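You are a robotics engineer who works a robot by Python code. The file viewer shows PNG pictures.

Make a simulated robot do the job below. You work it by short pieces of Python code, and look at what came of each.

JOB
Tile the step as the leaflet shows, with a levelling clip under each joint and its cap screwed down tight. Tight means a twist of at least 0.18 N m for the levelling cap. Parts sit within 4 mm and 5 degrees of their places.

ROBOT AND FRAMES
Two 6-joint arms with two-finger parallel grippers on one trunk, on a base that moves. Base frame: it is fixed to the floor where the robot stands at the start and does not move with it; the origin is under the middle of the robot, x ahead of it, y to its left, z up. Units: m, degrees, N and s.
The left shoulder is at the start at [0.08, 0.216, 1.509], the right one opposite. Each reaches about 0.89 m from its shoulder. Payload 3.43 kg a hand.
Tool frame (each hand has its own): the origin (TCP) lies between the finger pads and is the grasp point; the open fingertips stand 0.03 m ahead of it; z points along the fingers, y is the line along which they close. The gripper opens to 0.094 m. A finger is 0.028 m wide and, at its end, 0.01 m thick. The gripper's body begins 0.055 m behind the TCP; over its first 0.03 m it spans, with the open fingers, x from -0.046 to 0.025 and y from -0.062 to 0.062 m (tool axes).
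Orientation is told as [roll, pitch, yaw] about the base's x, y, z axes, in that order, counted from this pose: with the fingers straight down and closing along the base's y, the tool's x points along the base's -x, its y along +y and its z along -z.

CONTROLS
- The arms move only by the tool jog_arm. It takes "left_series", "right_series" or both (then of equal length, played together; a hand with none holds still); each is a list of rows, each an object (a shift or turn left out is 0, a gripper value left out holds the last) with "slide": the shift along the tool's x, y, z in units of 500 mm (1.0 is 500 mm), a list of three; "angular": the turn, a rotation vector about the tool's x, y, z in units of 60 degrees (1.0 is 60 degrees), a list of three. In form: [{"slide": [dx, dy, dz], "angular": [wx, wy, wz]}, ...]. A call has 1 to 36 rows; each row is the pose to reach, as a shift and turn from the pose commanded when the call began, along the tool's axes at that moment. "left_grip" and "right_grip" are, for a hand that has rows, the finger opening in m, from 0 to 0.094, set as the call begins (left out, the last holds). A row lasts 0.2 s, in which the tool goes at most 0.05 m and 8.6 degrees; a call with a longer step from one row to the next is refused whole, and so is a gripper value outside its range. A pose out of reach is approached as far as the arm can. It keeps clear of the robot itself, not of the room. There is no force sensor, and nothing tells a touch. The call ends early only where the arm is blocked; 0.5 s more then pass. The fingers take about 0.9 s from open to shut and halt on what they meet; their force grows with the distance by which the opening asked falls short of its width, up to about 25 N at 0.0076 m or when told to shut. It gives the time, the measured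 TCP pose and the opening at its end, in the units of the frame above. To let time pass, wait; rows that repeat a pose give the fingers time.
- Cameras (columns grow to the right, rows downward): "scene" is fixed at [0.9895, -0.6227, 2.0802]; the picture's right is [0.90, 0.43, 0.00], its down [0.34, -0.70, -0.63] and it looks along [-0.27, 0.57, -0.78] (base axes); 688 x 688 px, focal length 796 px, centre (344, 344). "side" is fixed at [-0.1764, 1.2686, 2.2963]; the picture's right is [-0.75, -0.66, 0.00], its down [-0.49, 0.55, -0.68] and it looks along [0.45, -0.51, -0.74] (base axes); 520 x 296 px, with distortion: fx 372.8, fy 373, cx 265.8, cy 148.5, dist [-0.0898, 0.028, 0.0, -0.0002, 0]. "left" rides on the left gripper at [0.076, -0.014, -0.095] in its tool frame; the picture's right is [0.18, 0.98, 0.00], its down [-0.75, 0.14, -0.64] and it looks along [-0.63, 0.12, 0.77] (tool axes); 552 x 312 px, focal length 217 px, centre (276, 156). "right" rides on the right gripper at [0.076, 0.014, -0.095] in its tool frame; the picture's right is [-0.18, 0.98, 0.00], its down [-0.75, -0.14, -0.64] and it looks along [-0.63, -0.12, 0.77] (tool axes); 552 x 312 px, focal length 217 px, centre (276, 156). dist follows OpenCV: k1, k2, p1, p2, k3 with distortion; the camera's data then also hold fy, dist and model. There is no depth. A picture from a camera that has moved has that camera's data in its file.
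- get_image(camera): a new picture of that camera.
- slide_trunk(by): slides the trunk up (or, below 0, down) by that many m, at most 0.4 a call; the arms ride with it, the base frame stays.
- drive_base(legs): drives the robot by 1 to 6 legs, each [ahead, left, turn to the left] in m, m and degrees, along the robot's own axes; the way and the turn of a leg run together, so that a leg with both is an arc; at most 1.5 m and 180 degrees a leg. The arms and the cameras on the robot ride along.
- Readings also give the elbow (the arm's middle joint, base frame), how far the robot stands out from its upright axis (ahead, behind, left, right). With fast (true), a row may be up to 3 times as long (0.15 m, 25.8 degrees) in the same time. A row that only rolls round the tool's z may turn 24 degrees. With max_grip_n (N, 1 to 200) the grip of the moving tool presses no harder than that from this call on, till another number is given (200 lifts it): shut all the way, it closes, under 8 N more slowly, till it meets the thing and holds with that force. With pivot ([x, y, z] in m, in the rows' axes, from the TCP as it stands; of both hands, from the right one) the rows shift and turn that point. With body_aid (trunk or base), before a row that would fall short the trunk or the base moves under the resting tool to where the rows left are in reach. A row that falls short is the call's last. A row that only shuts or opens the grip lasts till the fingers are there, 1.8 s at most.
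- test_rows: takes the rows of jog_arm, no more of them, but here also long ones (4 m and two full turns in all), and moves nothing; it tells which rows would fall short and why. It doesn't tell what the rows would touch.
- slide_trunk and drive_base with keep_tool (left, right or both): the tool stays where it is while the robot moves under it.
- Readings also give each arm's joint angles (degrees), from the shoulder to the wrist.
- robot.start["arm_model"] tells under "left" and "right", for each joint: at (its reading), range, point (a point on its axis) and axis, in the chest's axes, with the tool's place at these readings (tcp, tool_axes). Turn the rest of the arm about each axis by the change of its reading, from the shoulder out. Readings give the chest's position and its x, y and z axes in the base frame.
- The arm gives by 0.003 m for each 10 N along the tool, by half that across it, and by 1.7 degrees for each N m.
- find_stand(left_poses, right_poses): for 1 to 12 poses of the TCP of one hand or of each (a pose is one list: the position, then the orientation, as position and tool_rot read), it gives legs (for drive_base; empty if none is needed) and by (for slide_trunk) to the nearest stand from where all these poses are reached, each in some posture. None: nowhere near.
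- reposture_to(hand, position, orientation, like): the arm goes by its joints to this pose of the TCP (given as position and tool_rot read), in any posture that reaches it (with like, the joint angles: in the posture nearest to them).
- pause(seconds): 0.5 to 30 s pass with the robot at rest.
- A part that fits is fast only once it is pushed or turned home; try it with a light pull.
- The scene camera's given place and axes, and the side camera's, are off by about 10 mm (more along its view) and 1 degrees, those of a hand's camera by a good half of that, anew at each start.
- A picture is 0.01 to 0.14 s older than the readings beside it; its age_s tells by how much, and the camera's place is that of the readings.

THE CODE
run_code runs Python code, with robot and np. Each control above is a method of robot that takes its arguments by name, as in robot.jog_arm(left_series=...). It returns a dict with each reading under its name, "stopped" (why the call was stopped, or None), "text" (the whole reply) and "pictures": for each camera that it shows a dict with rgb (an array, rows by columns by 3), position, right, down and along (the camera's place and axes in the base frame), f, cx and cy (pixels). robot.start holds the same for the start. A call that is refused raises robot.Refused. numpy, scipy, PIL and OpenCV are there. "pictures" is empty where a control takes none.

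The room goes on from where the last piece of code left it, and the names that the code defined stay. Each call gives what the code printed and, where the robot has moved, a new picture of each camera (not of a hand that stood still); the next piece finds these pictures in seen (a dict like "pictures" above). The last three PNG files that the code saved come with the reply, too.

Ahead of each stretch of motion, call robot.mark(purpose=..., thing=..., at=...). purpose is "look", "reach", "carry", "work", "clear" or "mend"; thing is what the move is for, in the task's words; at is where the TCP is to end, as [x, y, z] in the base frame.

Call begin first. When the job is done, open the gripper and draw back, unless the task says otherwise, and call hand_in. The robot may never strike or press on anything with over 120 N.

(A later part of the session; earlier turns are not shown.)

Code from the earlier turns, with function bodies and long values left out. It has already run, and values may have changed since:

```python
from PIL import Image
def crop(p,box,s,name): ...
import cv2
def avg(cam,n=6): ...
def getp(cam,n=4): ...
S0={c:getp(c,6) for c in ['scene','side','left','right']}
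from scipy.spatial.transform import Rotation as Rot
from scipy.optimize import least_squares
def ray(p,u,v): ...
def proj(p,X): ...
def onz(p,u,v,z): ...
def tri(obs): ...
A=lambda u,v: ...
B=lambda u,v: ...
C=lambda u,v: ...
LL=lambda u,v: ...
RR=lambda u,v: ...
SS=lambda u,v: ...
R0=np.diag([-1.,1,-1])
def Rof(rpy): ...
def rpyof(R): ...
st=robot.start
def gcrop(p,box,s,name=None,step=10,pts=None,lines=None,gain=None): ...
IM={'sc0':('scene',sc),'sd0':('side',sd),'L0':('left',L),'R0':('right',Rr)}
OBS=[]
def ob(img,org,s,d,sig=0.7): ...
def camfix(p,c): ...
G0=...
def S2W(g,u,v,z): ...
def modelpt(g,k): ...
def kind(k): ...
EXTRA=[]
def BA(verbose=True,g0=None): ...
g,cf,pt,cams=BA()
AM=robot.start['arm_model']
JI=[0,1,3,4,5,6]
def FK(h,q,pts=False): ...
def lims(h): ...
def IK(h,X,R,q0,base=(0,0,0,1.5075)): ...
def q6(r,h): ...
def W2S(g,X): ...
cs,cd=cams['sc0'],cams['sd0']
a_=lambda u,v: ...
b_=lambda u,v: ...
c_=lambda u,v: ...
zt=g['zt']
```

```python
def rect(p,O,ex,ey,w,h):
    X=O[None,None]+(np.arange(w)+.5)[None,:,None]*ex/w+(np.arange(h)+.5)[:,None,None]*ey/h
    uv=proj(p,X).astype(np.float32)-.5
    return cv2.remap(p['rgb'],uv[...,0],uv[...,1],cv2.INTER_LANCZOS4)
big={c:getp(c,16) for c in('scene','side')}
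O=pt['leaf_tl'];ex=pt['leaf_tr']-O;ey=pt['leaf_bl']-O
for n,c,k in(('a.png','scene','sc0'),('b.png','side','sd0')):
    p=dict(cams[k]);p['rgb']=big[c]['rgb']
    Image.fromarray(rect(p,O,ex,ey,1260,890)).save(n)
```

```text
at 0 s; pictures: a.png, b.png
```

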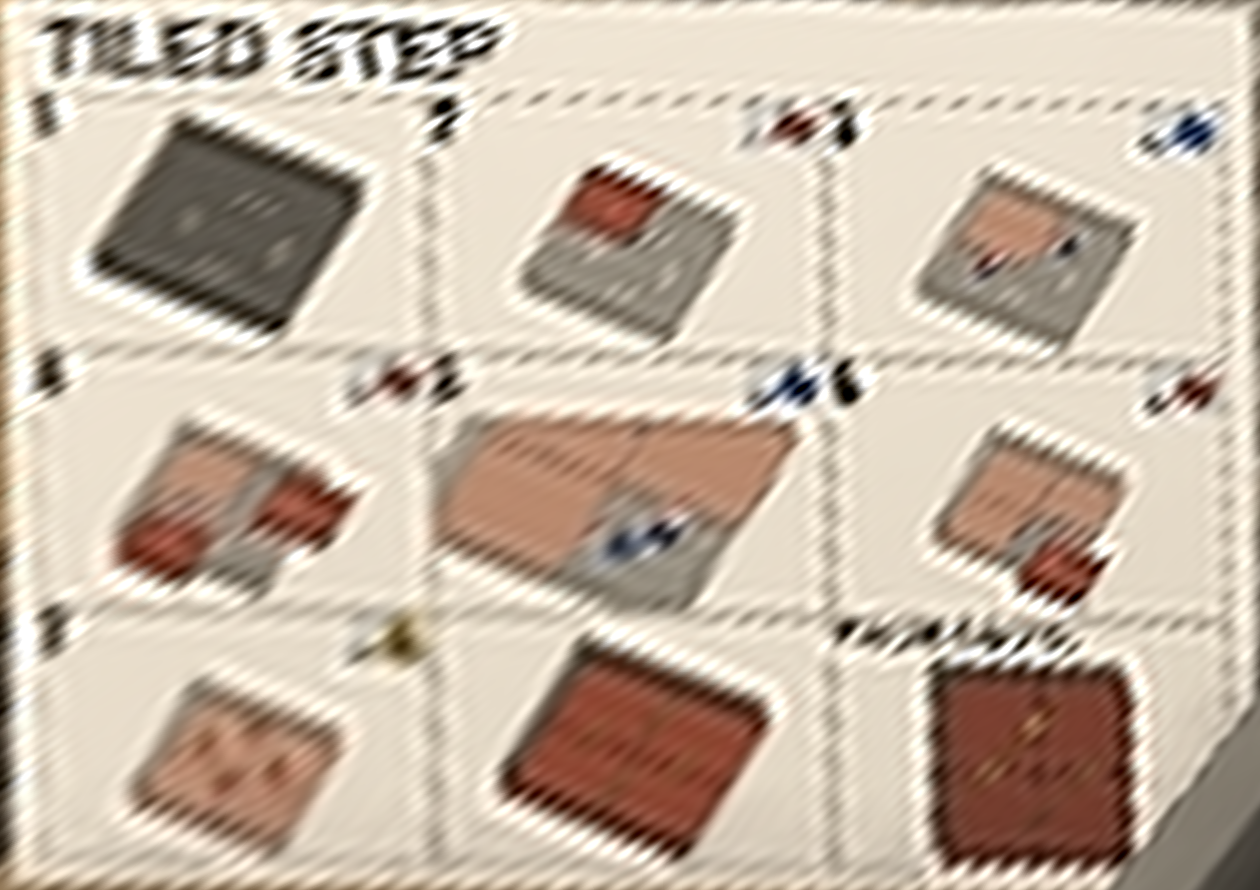

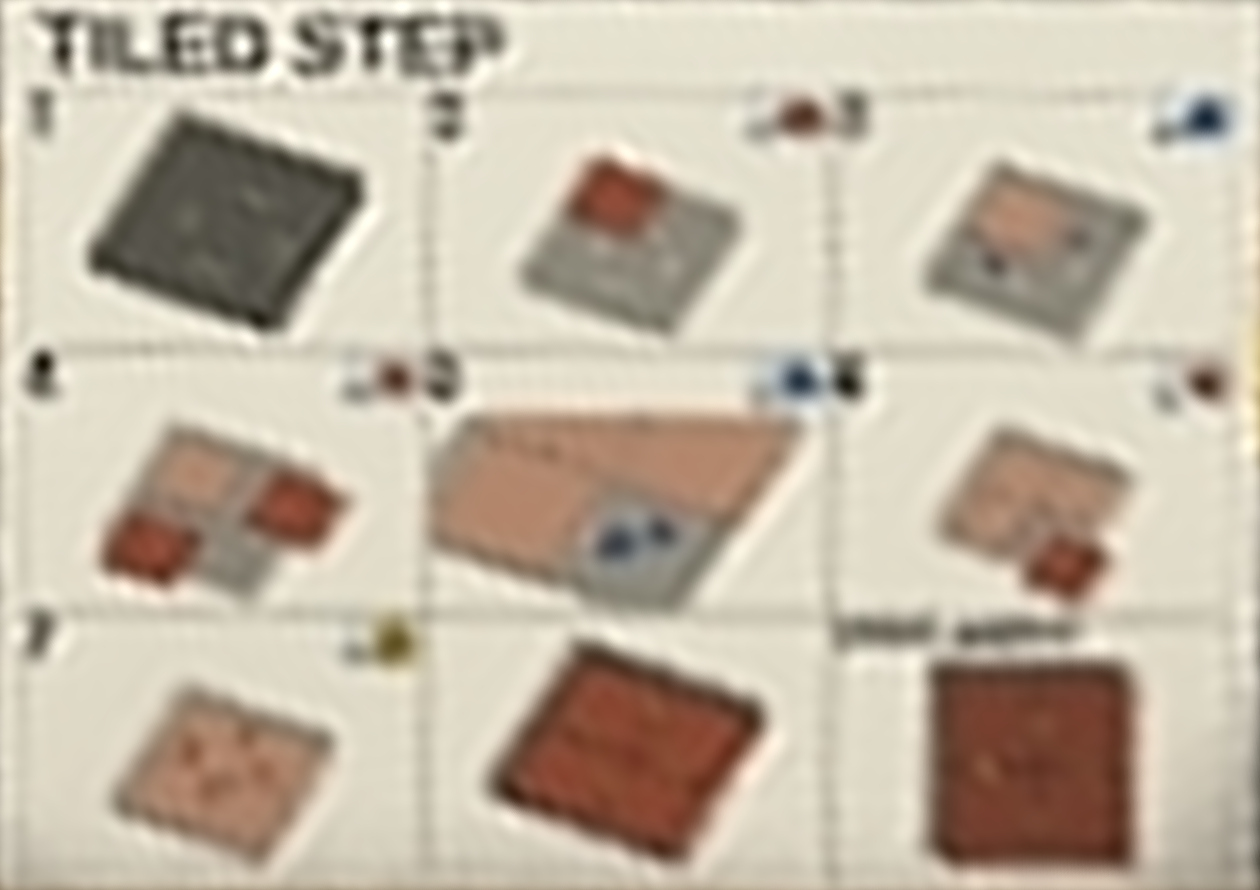

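```python
from scipy.spatial.transform import Slerp
from scipy.interpolate import CubicSpline, PchipInterpolator
def yawS(): return np.degrees(g['yaw'])
def SP(u,v,z): return S2W(g,u,v,z)
def Rz(a): return Rot.from_euler('z',a,degrees=True).as_matrix()
def Rx(a): return Rot.from_euler('x',a,degrees=True).as_matrix()
def Ry(a): return Rot.from_euler('y',a,degrees=True).as_matrix()
def SR(yaw=0,swing=0,pitch=0):
    # yaw about vertical (rel. step); swing: fingers toward tool +y; pitch: fingers toward tool -x
    return Rz(yawS()+yaw)@Ry(-pitch)@Rx(swing)@R0
print(SR(-90,90))
def baseS(u,v,hd,z):
    p=SP(u,v,0); return (p[0],p[1],yawS()+hd,z)
def track(h,poses,q,base,show=True):
    Q=[];E=[]
    for X,R in poses:
        q,e=IK(h,X,R,q,base);Q.append(q);E.append(e)
    Q=np.array(Q)
    if show: print('  err',round(max(E),3),'maxstep',np.abs(np.diff(Q,axis=0)).max(0).round(0),'min',Q.min(0).round(0),'max',Q.max(0).round(0))
    return Q,np.array(E)
def spl(keys,n):
    keys=np.array(keys,float); t=np.linspace(0,1,len(keys))
    return PchipInterpolator(t,keys)(np.linspace(0,1,n))
for b in [(-.866,-.299,-7.9,1.45),(-.85,-.15,0,1.45),(-.83,-.13,-8,1.43),(-.86,-.1,0,1.43),(-.80,-.13,-10,1.43)]:
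  for lane,v0 in((-.105,-.51),(-.315,-.556),(-.105,-.602),(-.31,-.648)):
    K=[(-.25,v0,.99,0,0),(-.25,v0,1.05,0,0),(-.29,v0+.09,1.07,-30,12),(-.37,(v0+lane)/2+.08,1.03,-75,45),(-.42,lane-.01,.93,-90,82),(-.422,lane,.857,-90,90)]
    poses=[(SP(*k[:3]),SR(*k[3:])) for k in spl(K,25)]
    bb=baseS(*b)
    q,e=IK('right',*poses[0],q6(st,'right'),bb)
    print(b,lane,v0,end='');Q,E=track('right',poses,q,bb); print('     end',Q[-1].round(0))
```

```text
[[-0.1379  0.      0.9904]
 [ 0.9904  0.      0.1379]
 [ 0.      1.     -0.    ]]
(-0.866, -0.299, -7.9, 1.45) -0.105 -0.51  err 0.598 maxstep [ 9.  6. 13. 20. 11. 23.] min [ -70.    8.   49.  -73. -112.    1.] max [ -9.  38. 105.  11. -45. 172.]
     end [-68.  19.  49. -72. -45. 172.]
(-0.866, -0.299, -7.9, 1.45) -0.315 -0.556  err 0.455 maxstep [ 6.  8.  8. 25. 13. 27.] min [ -52.  -11.   62.  -77. -113.   -3.] max [ -5.  39. 114.  13. -37. 172.]
     end [-51.  -6.  77. -76. -37. 172.]
(-0.866, -0.299, -7.9, 1.45) -0.105 -0.602  err 0.598 maxstep [11.  7. 15. 21. 12. 24.] min [ -70.    4.   49.  -73. -113.   -8.] max [ -0.  39. 110.  14. -45. 172.]
     end [-68.  19.  49. -72. -45. 172.]
(-0.866, -0.299, -7.9, 1.45) -0.31 -0.648  err 0.457 maxstep [ 8.  8.  9. 28. 14. 30.] min [ -52.  -12.   57.  -76. -113.  -12.] max [  4.  41. 117.  16. -38. 172.]
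     end [-52.  -6.  77. -76. -38. 172.]
(-0.85, -0.15, 0, 1.45) -0.105 -0.51  err 0.49 maxstep [11.  9. 10. 25. 15. 28.] min [ -57.  -15.   71.  -75. -115.  -15.] max [ 15.  34. 123.  17. -49. 172.]
     end [-57.  -5.  76. -75. -49. 172.]
(-0.85, -0.15, 0, 1.45) -0.315 -0.556  err 0.429 maxstep [ 6. 10.  9. 75. 21. 77.] min [ -12.  -29.   66.  -80. -115.  -20.] max [ 20.  36. 125.  21.  -7. 172.]
     end [-12. -24.  91. -80.  -7. 172.]
(-0.85, -0.15, 0, 1.45) -0.105 -0.602  err 0.49 maxstep [14. 10. 11. 29. 17. 32.] min [ -57.  -17.   60.  -75. -115.  -24.] max [ 24.  39. 125.  20. -47. 172.]
     end [-57.  -5.  76. -75. -49. 172.]
(-0.85, -0.15, 0, 1.45) -0.31 -0.648  err 0.431 maxstep [ 9. 11. 10. 84. 23. 87.] min [ -14.  -29.   52.  -80. -115.  -28.] max [ 28.  43. 124.  24.  -8. 172.]
     end [-13. -23.  91. -80.  -8. 172.]
(-0.83, -0.13, -8, 1.43) -0.105 -0.51  err 0.44 maxstep [11.  9. 11. 25. 15. 28.] min [ -63.  -14.   70.  -76. -115.  -16.] max [  8.  37. 125.  17. -48. 172.]
     end [-62.  -6.  80. -76. -49. 172.]
(-0.83, -0.13, -8, 1.43) -0.315 -0.556  err 0.382 maxstep [ 5. 10.  9. 55. 22. 57.] min [ -17.  -28.   65.  -81. -115.  -21.] max [ 13.  39. 127.  21.  -4. 172.]
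     end [-16. -24.  93. -81.  -4. 172.]
(-0.83, -0.13, -8, 1.43) -0.105 -0.602  err 0.44 maxstep [14. 11. 11. 29. 16. 32.] min [ -63.  -17.   58.  -76. -115.  -25.] max [ 17.  43. 126.  21. -46. 172.]
     end [-62.  -6.  80. -76. -49. 172.]
(-0.83, -0.13, -8, 1.43) -0.31 -0.648  err 0.384 maxstep [ 8. 11. 10. 62. 23. 64.] min [ -18.  -28.   48.  -80. -115.  -29.] max [ 21.  47. 126.  25.  -6. 172.]
     end [-18. -24.  93. -80.  -6. 172.]
(-0.86, -0.1, 0, 1.43) -0.105 -0.51  err 0.431 maxstep [11. 10. 10. 29. 16. 31.] min [ -50.  -18.   66.  -77. -115.  -20.] max [ 20.  39. 126.  19. -43. 172.]
     end [-50. -11.  84. -76. -45. 172.]
(-0.86, -0.1, 0, 1.43) -0.315 -0.556  err 0.096 maxstep [ 4. 10.  9. 98. 21. 97.] min [   4.  -28.   59.   -0. -115.  -77.] max [ 24.  42. 126. 164.  -9.  63.]
     end [  6. -19.  73. 164. -36. -77.]
(-0.86, -0.1, 0, 1.43) -0.105 -0.602  err 0.431 maxstep [14. 11. 11. 33. 17. 36.] min [ -50.  -20.   50.  -77. -115.  -28.] max [ 28.  46. 127.  23. -40. 172.]
     end [-50. -11.  84. -76. -45. 172.]
(-0.86, -0.1, 0, 1.43) -0.31 -0.648  err 0.084 maxstep [  6.  11.  11. 105.  22. 104.] min [   2.  -28.   37.   -0. -115.  -77.] max [ 32.  52. 124. 164.  -8.  56.]
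     end [  5. -19.  73. 164. -36. -77.]
(-0.8, -0.13, -10, 1.43) -0.105 -0.51  err 0.451 maxstep [12.  9. 10. 25. 15. 27.] min [ -69.  -17.   76.  -76. -115.  -17.] max [  7.  33. 128.  18. -51. 172.]
     end [-68.  -8.  81. -76. -52. 172.]
(-0.8, -0.13, -10, 1.43) -0.315 -0.556  err 0.398 maxstep [ 6. 10.  9. 70. 22. 72.] min [ -20.  -31.   72.  -80. -115.  -21.] max [ 11.  36. 129.  22.  -5. 172.]
     end [-19. -27.  96. -80.  -5. 172.]
(-0.8, -0.13, -10, 1.43) -0.105 -0.602  err 0.451 maxstep [15. 11. 11. 28. 17. 31.] min [ -69.  -20.   66.  -76. -115.  -26.] max [ 16.  39. 129.  21. -49. 172.]
     end [-68.  -8.  81. -76. -52. 172.]
(-0.8, -0.13, -10, 1.43) -0.31 -0.648  err 0.401 maxstep [ 9. 11.  9. 79. 23. 81.] min [ -22.  -31.   58.  -80. -115.  -30.] max [ 20.  43. 129.  25.  -6. 172.]
     end [-21. -27.  96. -80.  -6. 172.]
at 0 s; pictures: none, as the robot has not moved
```

```python
def torows(X0,R0_,poses):
    return [{'slide':list(map(float,R0_.T@(X-X0)/.5)),'angular':list(map(float,np.degrees(Rot.from_matrix(R0_.T@R).as_rotvec())/60))} for X,R in poses]
def FKw(h,q,base=(0,0,0,1.5075)):
    x,r=FK(h,q);Rb=Rz(base[2]); return Rb@x+[base[0],base[1],base[3]],Rb@r
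qa=q6(st,'right'); qb=np.array([-25.7,0,60,0,30,90.])
poses=[FKw('right',qa+(qb-qa)*t) for t in np.linspace(0,1,25)[1:]]
print(poses[-1])
X0,R0r=FKw('right',qa)
r=robot.test_rows(right_series=torows(X0,R0r,poses)); print(r)
qb=np.array([-60,10,70,90,45,15.])
poses=[FKw('right',qa+(qb-qa)*t) for t in np.linspace(0,1,30)[1:]]
print(poses[-1])
r=robot.test_rows(right_series=torows(X0,R0r,poses)); print(r)
import inspect
for n in ['jog_arm','test_rows','reposture_to','slide_trunk','drive_base','mark','find_stand']:
    try: print(n,inspect.signature(getattr(robot,n)))
    except Exception as e: print(n,e)
```

```text
(array([0.529 , 0.0006, 0.9545]), array([[-0.4337, -0.0003,  0.9011],
       [ 0.9011,  0.0001,  0.4337],
       [-0.0002,  1.    ,  0.0002]]))
{'stopped': None, 'text': 'every row is in reach', 'every row is in reach': '', 'pictures': {}}
(array([0.4795, 0.1869, 1.0406]), array([[-0.2328,  0.1519,  0.9606],
       [ 0.963 , -0.1022,  0.2495],
       [ 0.1361,  0.9831, -0.1225]]))
{'stopped': None, 'text': "right hand would fall short: row 27, 28, 29 (row 27: the arm would meet the robot's body; short by 0.01 m and 3.0 degrees; no clear posture reaches the last pose from here; it does with the base 0.0 m ahead and 0.1 to the left; it does with the tool turned by [-1.0, 9.0, 12.0] degrees about the base axes; with body_aid the robot looks for a place from which the rows are in reach)", 'right hand would fall short': "row 27, 28, 29 (row 27: the arm would meet the robot's body; short by 0.01 m and 3.0 degrees; no clear posture reaches the last pose from here; it does with the base 0.0 m ahead and 0.1 to the left; it does with the tool turned by [-1.0, 9.0, 12.0] degrees about the base axes; with body_aid the robot looks for a place from which the rows are in reach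)", 'pictures': {}}
jog_arm (**given)
test_rows (**given)
reposture_to (**given)
slide_trunk (**given)
drive_base (**given)
mark (**given)
find_stand (**given)
at 0 s; pictures: scene, side
```

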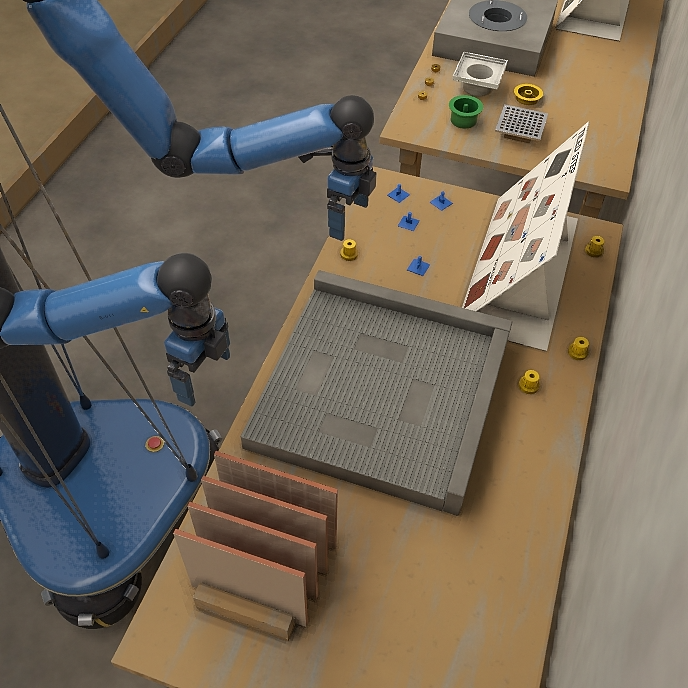

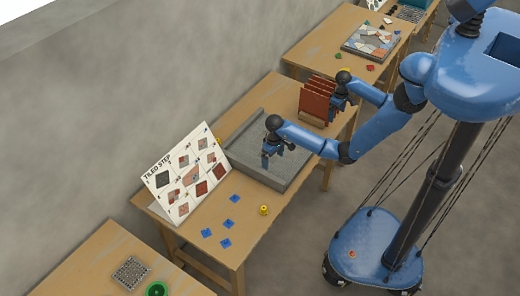

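```python
def relcur(X,R,b):
    Rb=Rz(b[2]); return Rb.T@(X-[b[0],b[1],b[3]])+[0,0,1.5075],Rb.T@R
def trylay(b,lane):
    bb=baseS(*b); X,R=SP(-.422,lane,.857),SR(-90,90)
    q,e=IK('right',X,R,np.array([-30,0,70,40,40,50.]),bb)
    qm=np.array([-20,10,70,0,25,90.])
    qs=[qa+(qm-qa)*t for t in np.linspace(0,1,16)[1:]]+[qm+(q-qm)*t for t in np.linspace(0,1,12)[1:]]
    r=robot.test_rows(right_series=torows(X0,R0r,[FKw('right',k) for k in qs]))
    print(b,lane,q.round(0),round(e,3),r['text'][:170])
for b in [(-.866,-.299,-7.9,1.45),(-.85,-.15,0,1.45),(-.83,-.13,-8,1.43),(-.86,-.1,0,1.43),(-.80,-.13,-10,1.43),(-.80,-.05,-10,1.43),(-.80,-.08,0,1.43),(-.83,-.05,-8,1.40)]:
    for lane in(-.105,-.315): trylay(b,lane)
```

```text
(-0.866, -0.299, -7.9, 1.45) -0.105 [-71.  33.  12.  72.  56.  47.] 0.312 right hand would fall short: row 24, 25, 26 (row 24: the arm would meet the robot's body; short by 0.038 m and 4.0 degrees; no clear posture reaches the last pose from he
(-0.866, -0.299, -7.9, 1.45) -0.315 [-56.   4.  45.  59.  59.  49.] 0.0 every row is in reach
(-0.85, -0.15, 0, 1.45) -0.105 [-61.   8.  41.  70.  69.  46.] 0.0 right hand would fall short: row 25, 26 (row 25: the arm would meet the robot's body; short by 0.005 m and 1.0 degrees; the last pose is in reach with the trunk moved by 
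(-0.85, -0.15, 0, 1.45) -0.315 [-19. -16.  66.  29.  44.  69.] 0.0 every row is in reach
(-0.83, -0.13, -8, 1.43) -0.105 [-66.   3.  52.  70.  65.  40.] 0.0 right hand would fall short: row 24, 25, 26 (row 24: the arm would meet the robot's body; short by 0.006 m and 1.0 degrees; no clear posture reaches the last pose from he
(-0.83, -0.13, -8, 1.43) -0.315 [-22. -18.  72.  24.  38.  71.] 0.0 every row is in reach
(-0.86, -0.1, 0, 1.43) -0.105 [-54.  -3.  59.  68.  61.  40.] 0.0 every row is in reach
(-0.86, -0.1, 0, 1.43) -0.315 [ -0. -19.  72.   0.  36.  90.] 0.0 every row is in reach
(-0.8, -0.13, -10, 1.43) -0.105 [-72.   1.  54.  73.  68.  38.] 0.0 right hand would fall short: row 23, 24, 25, 26 (row 23: the arm would meet the robot's body; short by 0.008 m and 1.0 degrees; no clear posture reaches the last pose fro
(-0.8, -0.13, -10, 1.43) -0.315 [-27. -21.  74.  27.  40.  68.] 0.0 every row is in reach
(-0.8, -0.05, -10, 1.43) -0.105 [-62. -10.  65.  67.  60.  41.] 0.0 every row is in reach
(-0.8, -0.05, -10, 1.43) -0.315 [  6. -21.  74. -26.  40. 110.] 0.0 every row is in reach
(-0.8, -0.08, 0, 1.43) -0.105 [-64. -10.  66.  75.  69.  37.] 0.0 right hand would fall short: row 26 (row 26: the arm would meet the robot's body; short by 0.014 m and 2.0 degrees; no clear posture reaches the last pose from here; it d
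(-0.8, -0.08, 0, 1.43) -0.315 [ 12. -26.  76. -18.  41. 104.] 0.0 every row is in reach
(-0.83, -0.05, -8, 1.4) -0.105 [-56. -11.  74.  67.  53.  35.] 0.0 every row is in reach
(-0.83, -0.05, -8, 1.4) -0.315 [  7. -21.  81. -27.  33. 113.] 0.0 every row is in reach
at 0 s; pictures: scene, side
```

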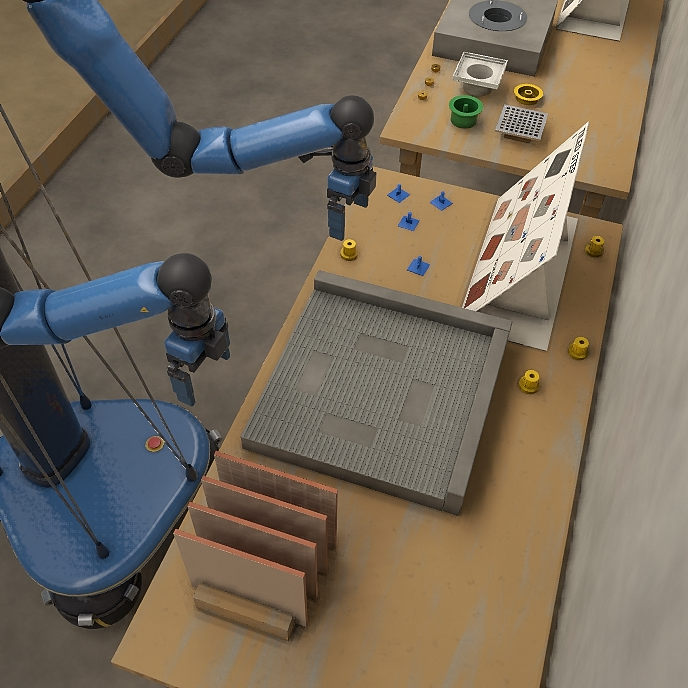

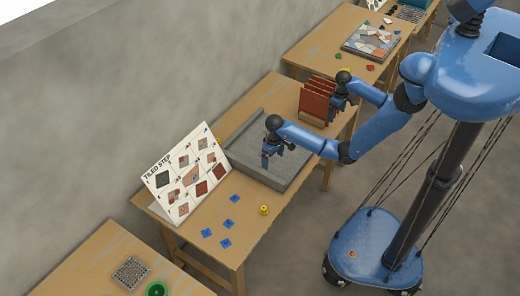

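```python
ST=dict(st); CMD={}; LOG=[]
def pose(h,r=None):
    r=r or ST; return np.array(r[h+'_position']),Rof(r[h+'_tool_rot'])
def sync(hs=('left','right')):
    for h in hs: CMD[h]=pose(h)
sync()
def basenow():
    c=ST['chest position'];a=np.array(ST['chest axes'])
    return (c[0],c[1],np.degrees(np.arctan2(a[0][1],a[0][0])),c[2])
def show(hs=('left','right')):
    for h in hs:
        X,R=pose(h); dX=(X-CMD[h][0])*1000; dR=np.degrees(Rot.from_matrix(CMD[h][1].T@R).as_rotvec())
        print(h,'S',W2S(g,X),'rot',ST[h+'_tool_rot'],'open',ST[h+'_opening'],'q',q6(ST,h),'| dev mm',(Rz(yawS()).T@dX).round(1),'deg(tool)',dR.round(2))
    print('t',ST['time_s'],'base',np.round(basenow(),4),'stopped',ST.get('stopped'))
def upd(r):
    ST.update({k:v for k,v in r.items() if k!='pictures'}); LOG.append({k:v for k,v in r.items() if k!='pictures'})
    if r.get('stopped'): print('STOPPED',r['stopped'],r['text'])
    return r
def drive_to(u,v,hd,**kw):
    b=basenow(); t=baseS(u,v,hd,0); d=Rz(b[2]).T@[t[0]-b[0],t[1]-b[1],0]; dth=t[2]-b[2]
    th=np.radians(dth)
    if abs(th)>1e-4:
        V=np.array([[np.sin(th),-(1-np.cos(th))],[1-np.cos(th),np.sin(th)]])/th; d2=np.linalg.solve(V,d[:2])
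    else: d2=d[:2]
    r=upd(robot.drive_base(legs=[[float(d2[0]),float(d2[1]),float(dth)]],**kw)); sync(); print('wanted',np.round(t[:3],4),'leg',d2,dth); return r
def trunk_to(z,**kw):
    r=upd(robot.slide_trunk(by=float(z-basenow()[3]),**kw)); sync(); return r
NP=[0]
def snap(cam,n=4):
    p=getp(cam,n); NP[0]+=1; k={'left':'L','right':'R','scene':'sc','side':'sd'}[cam]+str(NP[0])
    PIC[k]=(cam,p,{h:pose(h) for h in('left','right')}); print('snap',k); return k
PIC={k:(c,p,{h:pose(h) for h in('left','right')}) for k,(c,p) in IM.items()}
robot.mark(purpose='reach',thing='first tile',at=[float(x) for x in SP(-.25,-.51,.99)])
r=drive_to(-.84,-.03,-3); print(r['text'])
r=trunk_to(1.41); show()
kL=snap('left');kR=snap('right');kS=snap('scene')
```

```text
wanted [-0.0118  0.2702  4.9283] leg [-0.0014  0.2704] 4.928336031045891
time_s: 2.4
left_position: [0.4524, 0.7253, 1.0531]
left_tool_rot: [0.1, 0.1, 4.9]
left_opening: 0.0941
left_joint angles: [25.0, 19.6, 0.0, 91.1, 0.0, -110.7, -25.0]
left_elbow: [0.1855, 0.5724, 1.1802]
right_position: [0.447, 0.2786, 1.0512]
right_tool_rot: [0.1, 0.0, 4.8]
right_opening: 0.0938
right_joint angles: [-25.7, 12.7, 0.0, 100.9, 0.0, -113.7, 25.7]
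right_elbow: [0.1852, 0.1234, 1.1633]
trunk travel left (down, up): [-0.84, 0.0]
robot x, y, heading: [-0.016, 0.2744, 4.8]
stands out: [0.553, 0.342, 0.473, 0.355]
chest position: [-0.0127, 0.2711, 1.5077]
chest axes: [[0.9963, 0.0861, -0.0001], [-0.0861, 0.9963, 0.0018], [0.0003, -0.0018, 1.0]]
left S [-0.3168  0.3598  0.9546] rot [0.0, 0.1, 5.0] open 0.0941 q [  25.    19.6   91.1    0.  -110.6  -25. ] | dev mm [0. 0. 0.] deg(tool) [0. 0. 0.]
right S [-0.3834 -0.0832  0.9536] rot [0.0, 0.0, 4.8] open 0.0938 q [ -25.7   12.8  100.8    0.  -113.6   25.7] | dev mm [0. 0. 0.] deg(tool) [0. 0. 0.]
t 4.2 base [-0.0133  0.2728  4.9506  1.4112] stopped None
snap L1
snap R2
snap sc3
at 4 s; pictures: scene, right, left, side
```

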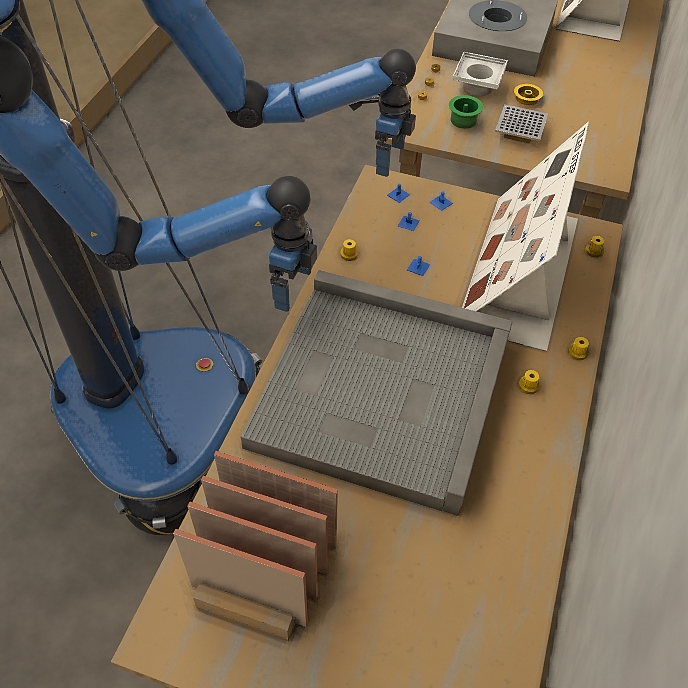

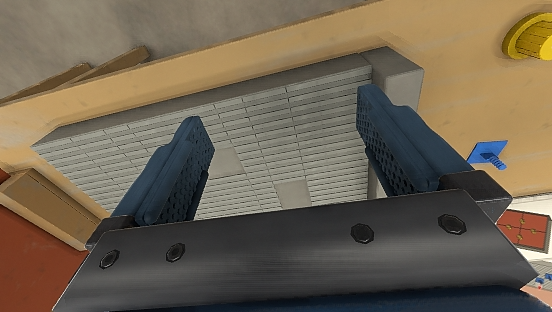

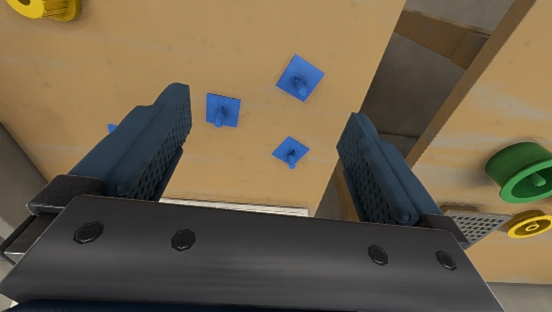

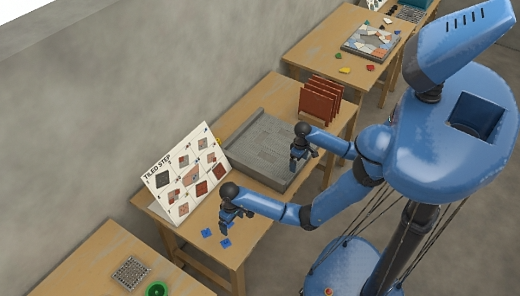

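```python
def cam(k): return camfix(PIC[k][1],cf[PIC[k][0]])
MP=[k for k in {o[1] for o in OBS} if kind(k)=='m']+['K_n_outbot']
def allpts(): return [modelpt(g,k) for k in MP]+list(pt.values())
def pp(k):
    c=cam(k);X=np.array(allpts()); X=X[(X-c['position'])@c['along']>.02]; return proj(c,X)
gcrop(PIC['L1'][1],(190,40,340,180),8,'a.png',pts=pp('L1'),gain=.8)
gcrop(PIC['R2'][1],(330,0,552,200),6,'b.png',pts=pp('R2'),gain=.8)
gcrop(PIC['R2'][1],(0,80,330,260),4,'c.png',pts=pp('R2'),gain=.8)
```

```text
at 4 s; pictures: a.png, b.png, c.png
```

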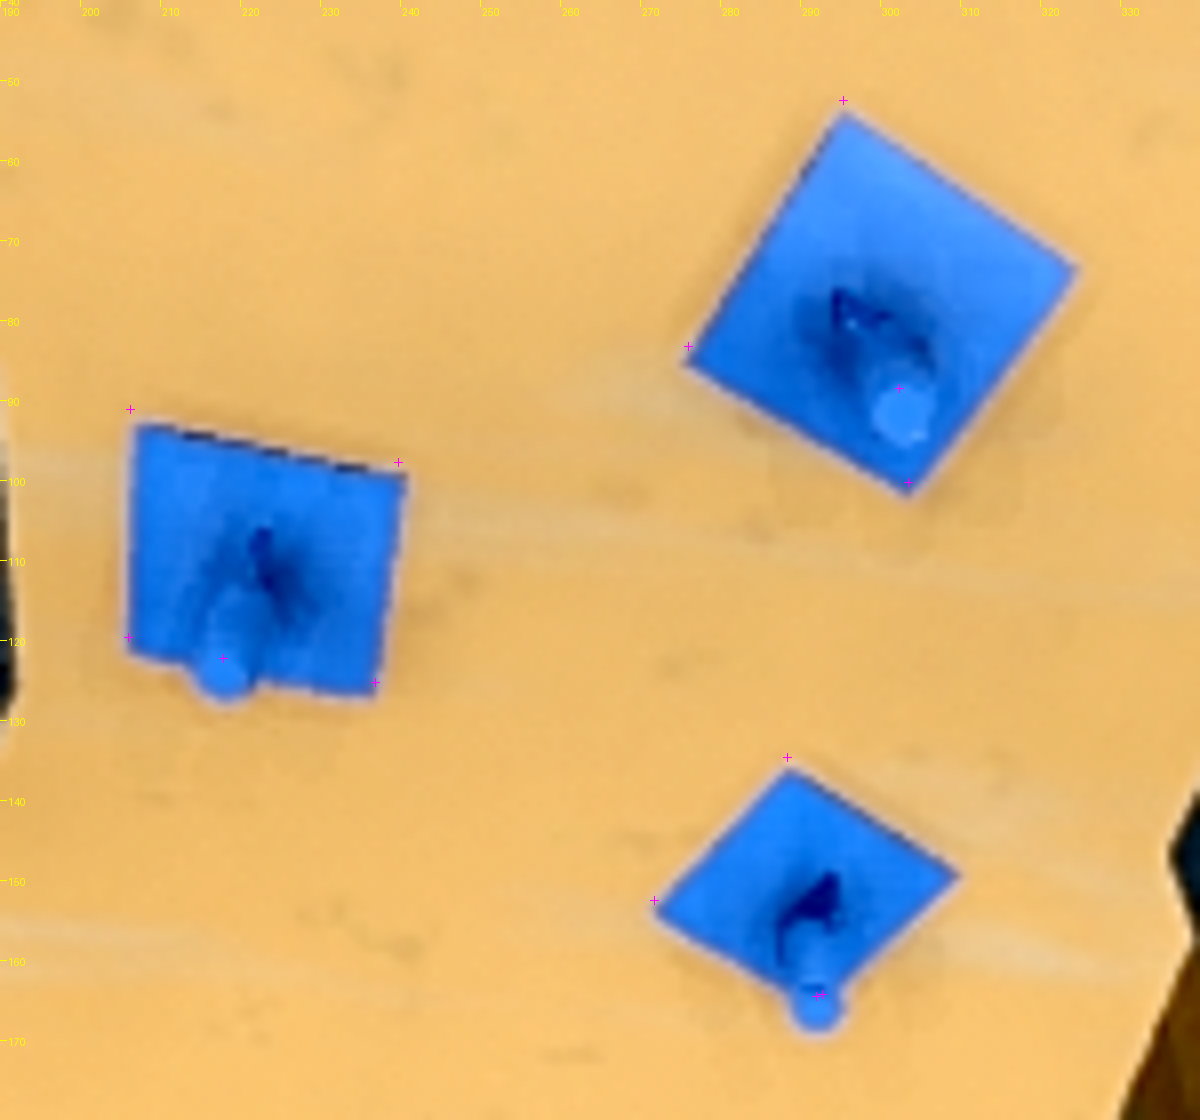

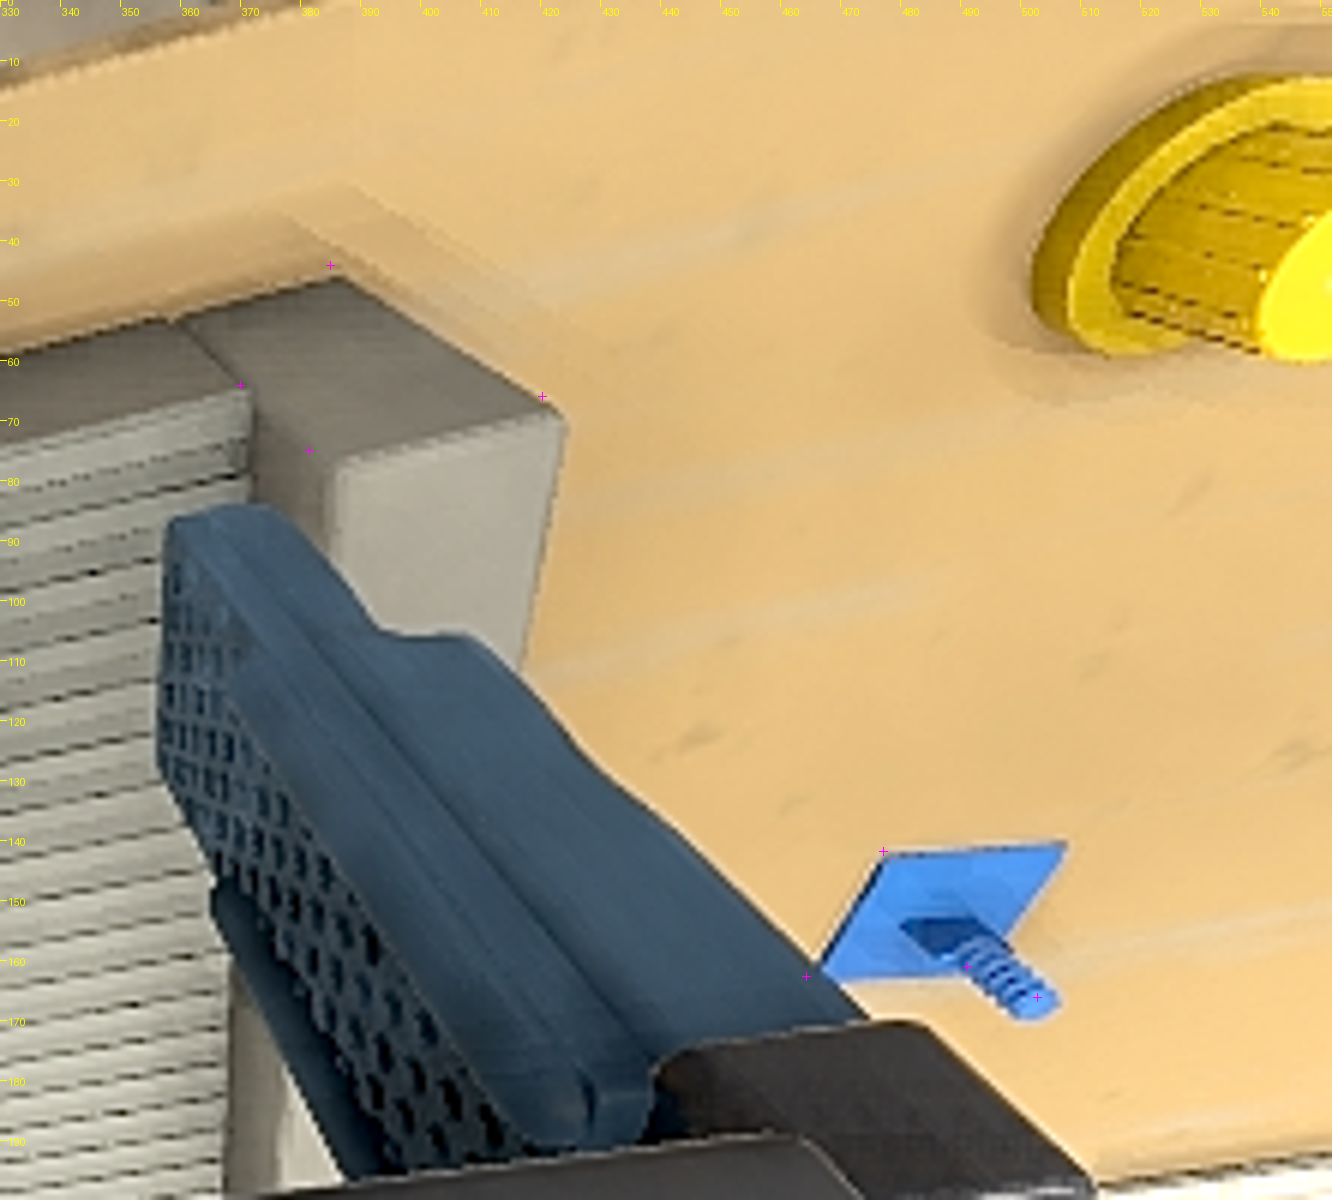

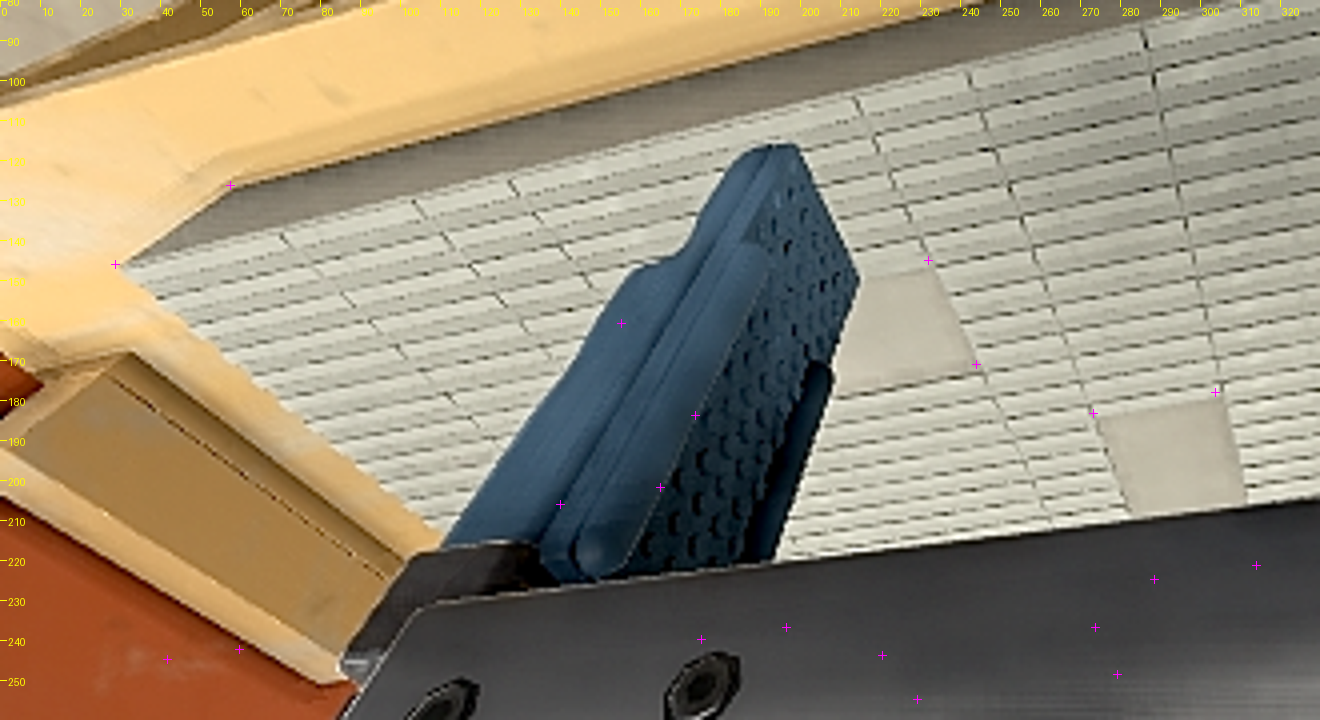

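```python
for k in('L1','R2'): IM[k]=PIC[k][:2]
ob('L1',(190,40),8,{'t_c1b':(843,109),'t_c1a':(683,363),'t_c1d':(910,497),'t_c1c':(1080,268),'c1t':(904,413),'t_c3b':(134,423),'t_c3c':(407,474),'t_c3d':(376,698),'t_c3a':(127,654),'c3t':(225,675),'t_c2b':(789,766),'t_c2a':(652,912),'t_c2c':(962,875),'c2t':(817,1009)},.5)
ob('L0',(0,0),3,{'t_c1c':(1588,153),'t_c2c':(1457,347),'t_c4c':(1083,326)},.7)
ob('R2',(330,0),6,{'K_n_outbot':(342,275),'K_n_out':(568,415),'K_n_in':(334,463),'K_n_inbed':(249,389),'t_c4b':(885,855),'t_c4c':(1069,841),'c4t':(1034,1003)},.7)
ob('R2',(0,80),4,{'S_nr_bot':(232,187),'S_nr_top':(120,264),'N_nl':(932,264),'N_fl':(982,372),'L_nr':(1096,418),'L_nl':(1224,397)},.8)
g,cf,pt,cams=BA(g0=g)
def tp(k,h,x,y,z):
    X,R=PIC[k][2][h]; return X+R@[x,y,z]
def fingerpts(k,h,op=.094):
    return [tp(k,h,x,s*(op/2+t),.03) for x in(.014,-.014) for s in(1,-1) for t in(0,.01)]
ims=[]
for k,h in(('sc0','right'),('sc0','left'),('sc3','right'),('sc3','left')):
    q=proj(cam(k),np.array(fingerpts(k,h))); c=q.mean(0).astype(int)
    ims.append(np.array(gcrop(PIC[k][1],(c[0]-35,c[1]-70,c[0]+35,c[1]+40),6,pts=q,gain=.7)))
Image.fromarray(np.hstack(ims)).save('a.png')
gcrop(PIC['L1'][1],(130,60,420,200),5,'b.png',pts=proj(cam('L1'),np.array(fingerpts('L1','left'))),gain=.6)
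gcrop(PIC['R2'][1],(130,60,420,200),5,'c.png',pts=proj(cam('R2'),np.array(fingerpts('R2','right'))),gain=.6)
```

```text
rms 0.5488174460860374
{'x0': (0.8181, 0.0042), 'y0': (0.4163, 0.0037), 'yaw': (0.1338, 0.0029), 'zt': (0.8092, 0.0042), 'hb': (0.0423, 0.0007), 'hk': (0.0713, 0.0009), 'wk': (0.0286, 0.0006), 'su': (0.3788, 0.0016), 'sv': (0.3802, 0.0013), 'Nn': (-0.3239, 0.0014), 'Nf': (-0.2813, 0.0014), 'Nl': (-0.152, 0.0008), 'Nr': (-0.2512, 0.0011), 'Fn': (-0.1204, 0.0012), 'Ff': (-0.0779, 0.0013), 'Fl': (-0.1531, 0.0015), 'Fr': (-0.2519, 0.0016), 'Ln': (-0.2507, 0.0013), 'Lf': (-0.1504, 0.0012), 'Ll': (-0.0795, 0.0009), 'Lr': (-0.1215, 0.0009), 'Rn': (-0.2507, 0.0013), 'Rf': (-0.1521, 0.0012), 'Rl': (-0.2832, 0.0013), 'Rr': (-0.3245, 0.0012), 'rx': (0.5406, 0.0038), 'ry': (-0.1371, 0.0037), 'ryaw': (0.1334, 0.0043), 'T': (0.1972, 0.001), 'pitch': (0.0458, 0.0004), 'rz': (0.0107, 0.0015), 'hcap': (0.0327, 0.0018), 'hclip': (0.0311, 0.0006)}
scene [-3.4748  3.2412  7.2959] [-0.1094  0.1878 -1.1256]
side [ 1.8516  1.3332 -2.5824] [ 0.1025  1.0225 -0.2687]
left [4.7608 1.4183 1.6981] [-0.3113  0.4841  0.6713]
right [-2.5101  1.2896 -0.7368] [ 0.3692 -0.1827  0.3694]
  out ('sc0', 'N_fl') [0.9009 1.6701]
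at 4 s; pictures: a.png, b.png, c.png
```

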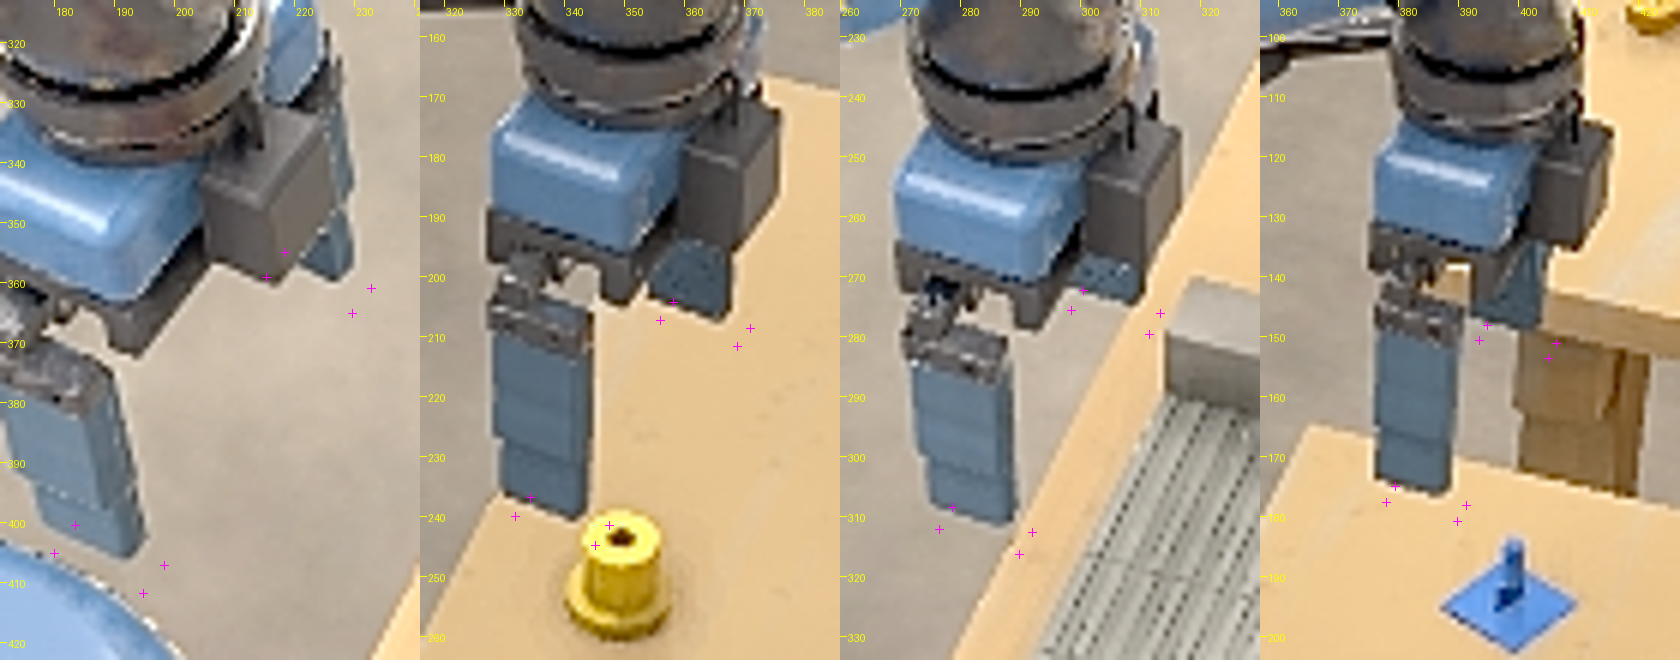

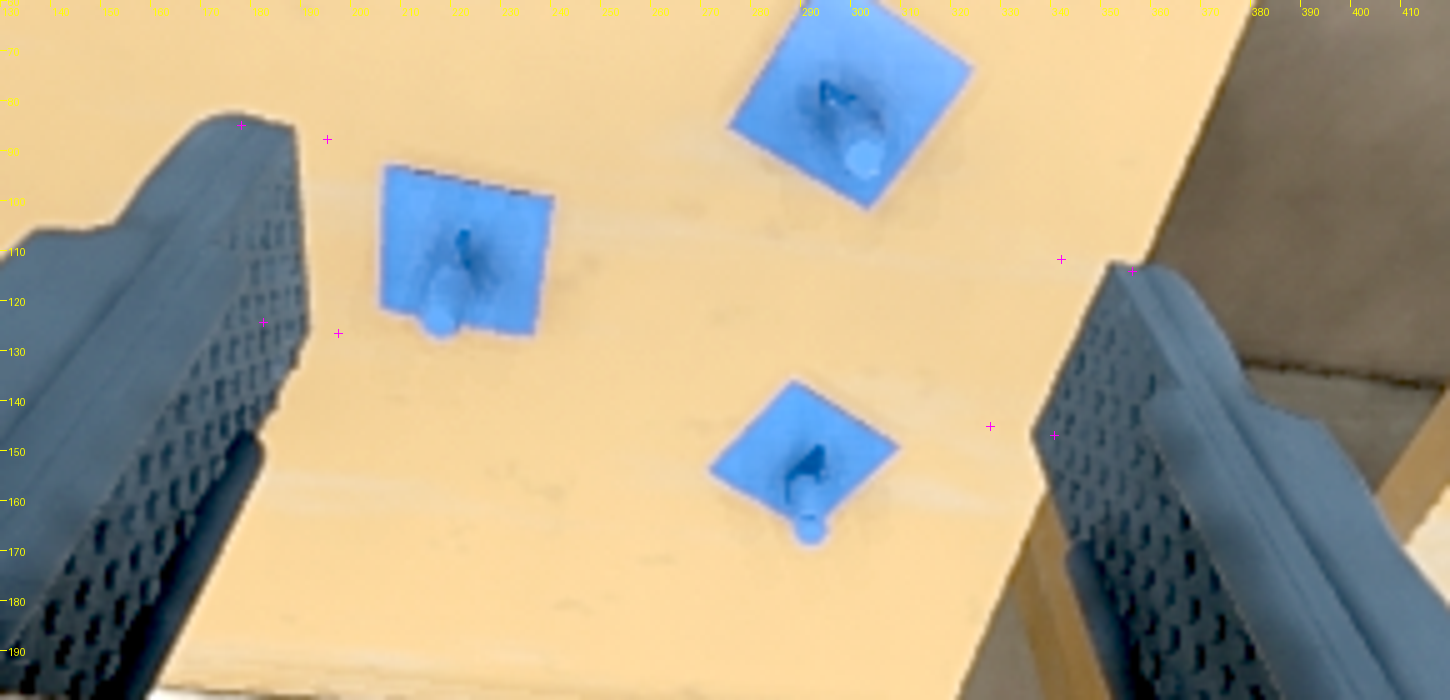

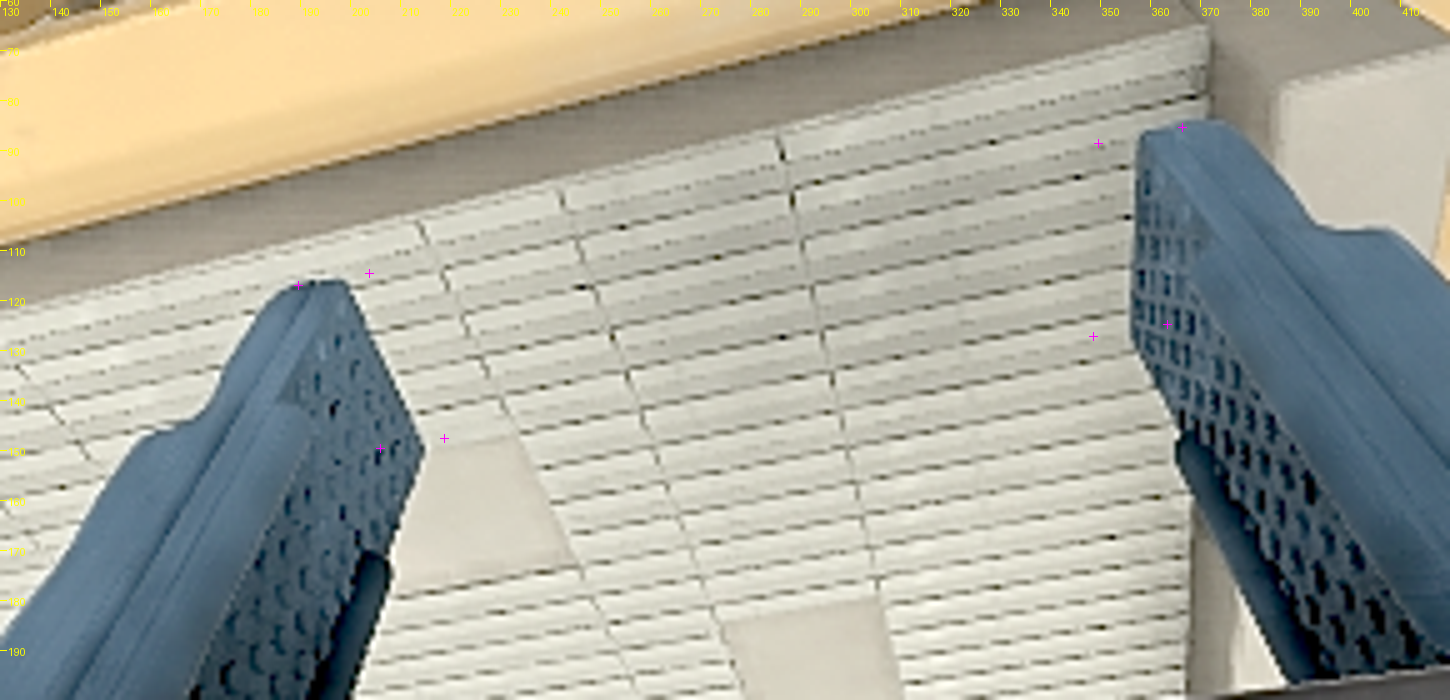

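```python
orgs={}
for k,h in(('sc0','right'),('sc0','left'),('sc3','right'),('sc3','left')):
    q=proj(cam(k),np.array(fingerpts(k,h))); c=q.mean(0).astype(int); orgs[k,h]=(c[0]-35,c[1]-70)
print(orgs)
G0.update(fw=.014,fy=.003,fz=.03,ft=.008); g.update(fw=.014,fy=.003,fz=.03,ft=.008)
FOBS=[] # img, hand, sx, sy, outer, u, v, sigma, opening
def fob(k,h,org,s,l,sig=.7,op=.094):
    for sx,sy,o,u,v in l: FOBS.append((k,h,sx,sy,o,org[0]+u/s,org[1]+v/s,sig,op))
fob('sc0','right',orgs['sc0','right'],6,[(-1,1,0,342,282),(-1,-1,1,137,560),(1,-1,1,44,529)])
fob('sc0','left',orgs['sc0','left'],6,[(-1,1,0,724-420,323),(1,1,0,648-420,298),(-1,-1,1,580-420,522),(1,-1,1,500-420,496)])
fob('sc3','right',orgs['sc3','right'],6,[(-1,1,0,1139-840,306),(-1,-1,1,1011-840,528),(1,-1,1,930-840,503)])
fob('sc3','left',orgs['sc3','left'],6,[(-1,1,0,1540-1260,331),(-1,-1,1,1447-1260,497),(1,-1,1,1376-1260,479)])
fob('L1','left',(130,60),5,[(1,-1,0,295,126),(-1,-1,0,310,330),(1,1,0,1110,260),(-1,1,0,1031,435)],.5)
fob('R2','right',(130,60),5,[(1,-1,0,346,280),(-1,-1,0,425,448),(1,1,0,1138,131),(-1,1,0,1131,338)],.5)
def fres(g,cf,pt,cams):
    r=[]
    for k,h,sx,sy,o,u,v,s,op in FOBS:
        X=tp(k,h,sx*g['fw'],sy*(op/2+g['fy']+o*g['ft']),g['fz'])
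        r+=list((proj(camfix(PIC[k][1],cf[PIC[k][0]]),X)-(u,v))/s)
    return r+[(g['fz']-.03)/.001,(g['fw']-.014)/.001,(g['ft']-.008)/.002]
EXTRA[:]=[fres]
g,cf,pt,cams=BA(g0=g)
print(np.round(fres(g,cf,pt,cams),1))
```

```text
{('sc0', 'right'): (171, 313), ('sc0', 'left'): (316, 154), ('sc3', 'right'): (260, 224), ('sc3', 'left'): (357, 94)}
rms 0.5593481949178064
{'x0': (0.8248, 0.0012), 'y0': (0.4154, 0.0009), 'yaw': (0.1322, 0.0019), 'zt': (0.8007, 0.0014), 'hb': (0.0426, 0.0007), 'hk': (0.0718, 0.0009), 'wk': (0.0288, 0.0006), 'su': (0.381, 0.0012), 'sv': (0.3817, 0.001), 'Nn': (-0.3255, 0.0011), 'Nf': (-0.2828, 0.0012), 'Nl': (-0.1525, 0.0007), 'Nr': (-0.2518, 0.001), 'Fn': (-0.1211, 0.0012), 'Ff': (-0.0783, 0.0013), 'Fl': (-0.1536, 0.0015), 'Fr': (-0.2527, 0.0015), 'Ln': (-0.2522, 0.0011), 'Lf': (-0.1514, 0.0011), 'Ll': (-0.0798, 0.0008), 'Lr': (-0.1219, 0.0008), 'Rn': (-0.252, 0.0012), 'Rf': (-0.1531, 0.0011), 'Rl': (-0.2841, 0.0011), 'Rr': (-0.3256, 0.001), 'rx': (0.5447, 0.0009), 'ry': (-0.1395, 0.0011), 'ryaw': (0.1316, 0.0036), 'T': (0.1985, 0.0008), 'pitch': (0.0461, 0.0004), 'rz': (0.011, 0.0014), 'hcap': (0.033, 0.0018), 'hclip': (0.0312, 0.0006), 'fw': (0.0138, 0.0002), 'fy': (0.0015, 0.0003), 'fz': (0.0297, 0.001), 'ft': (0.0078, 0.001)}
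scene [1.0821 6.2144 2.9587] [-0.2811  0.1652 -1.0432]
side [ 1.279   1.6711 -2.7922] [ 0.0616  0.9405 -0.2193]
left [ 3.5096  0.097  11.3384] [-0.3164  0.388   0.6811]
right [-2.9423 -0.1963  6.8388] [ 0.3505 -0.3101  0.4636]
  out ('sc0', 'N_fl') [0.9638 1.6543]
[ 0.2  0.6 -0.8  1.   0.5 -1.   0.4 -0.4  0.4 -0.7  0.6 -0.3  1.  -0.8 -0.1  0.4 -0.6  0.3 -0.1  0.4 -0.7  0.7 -0.3  0.4 -0.1  0.2  0.  -0.1  0.6  0.8 -0.3
 -0.3 -0.4 -0.5 -0.8 -0.8 -0.1  0.3  1.   1.2 -0.1 -0.6 -0.3 -0.2 -0.1]
at 4 s; pictures: none, as the robot has not moved
```

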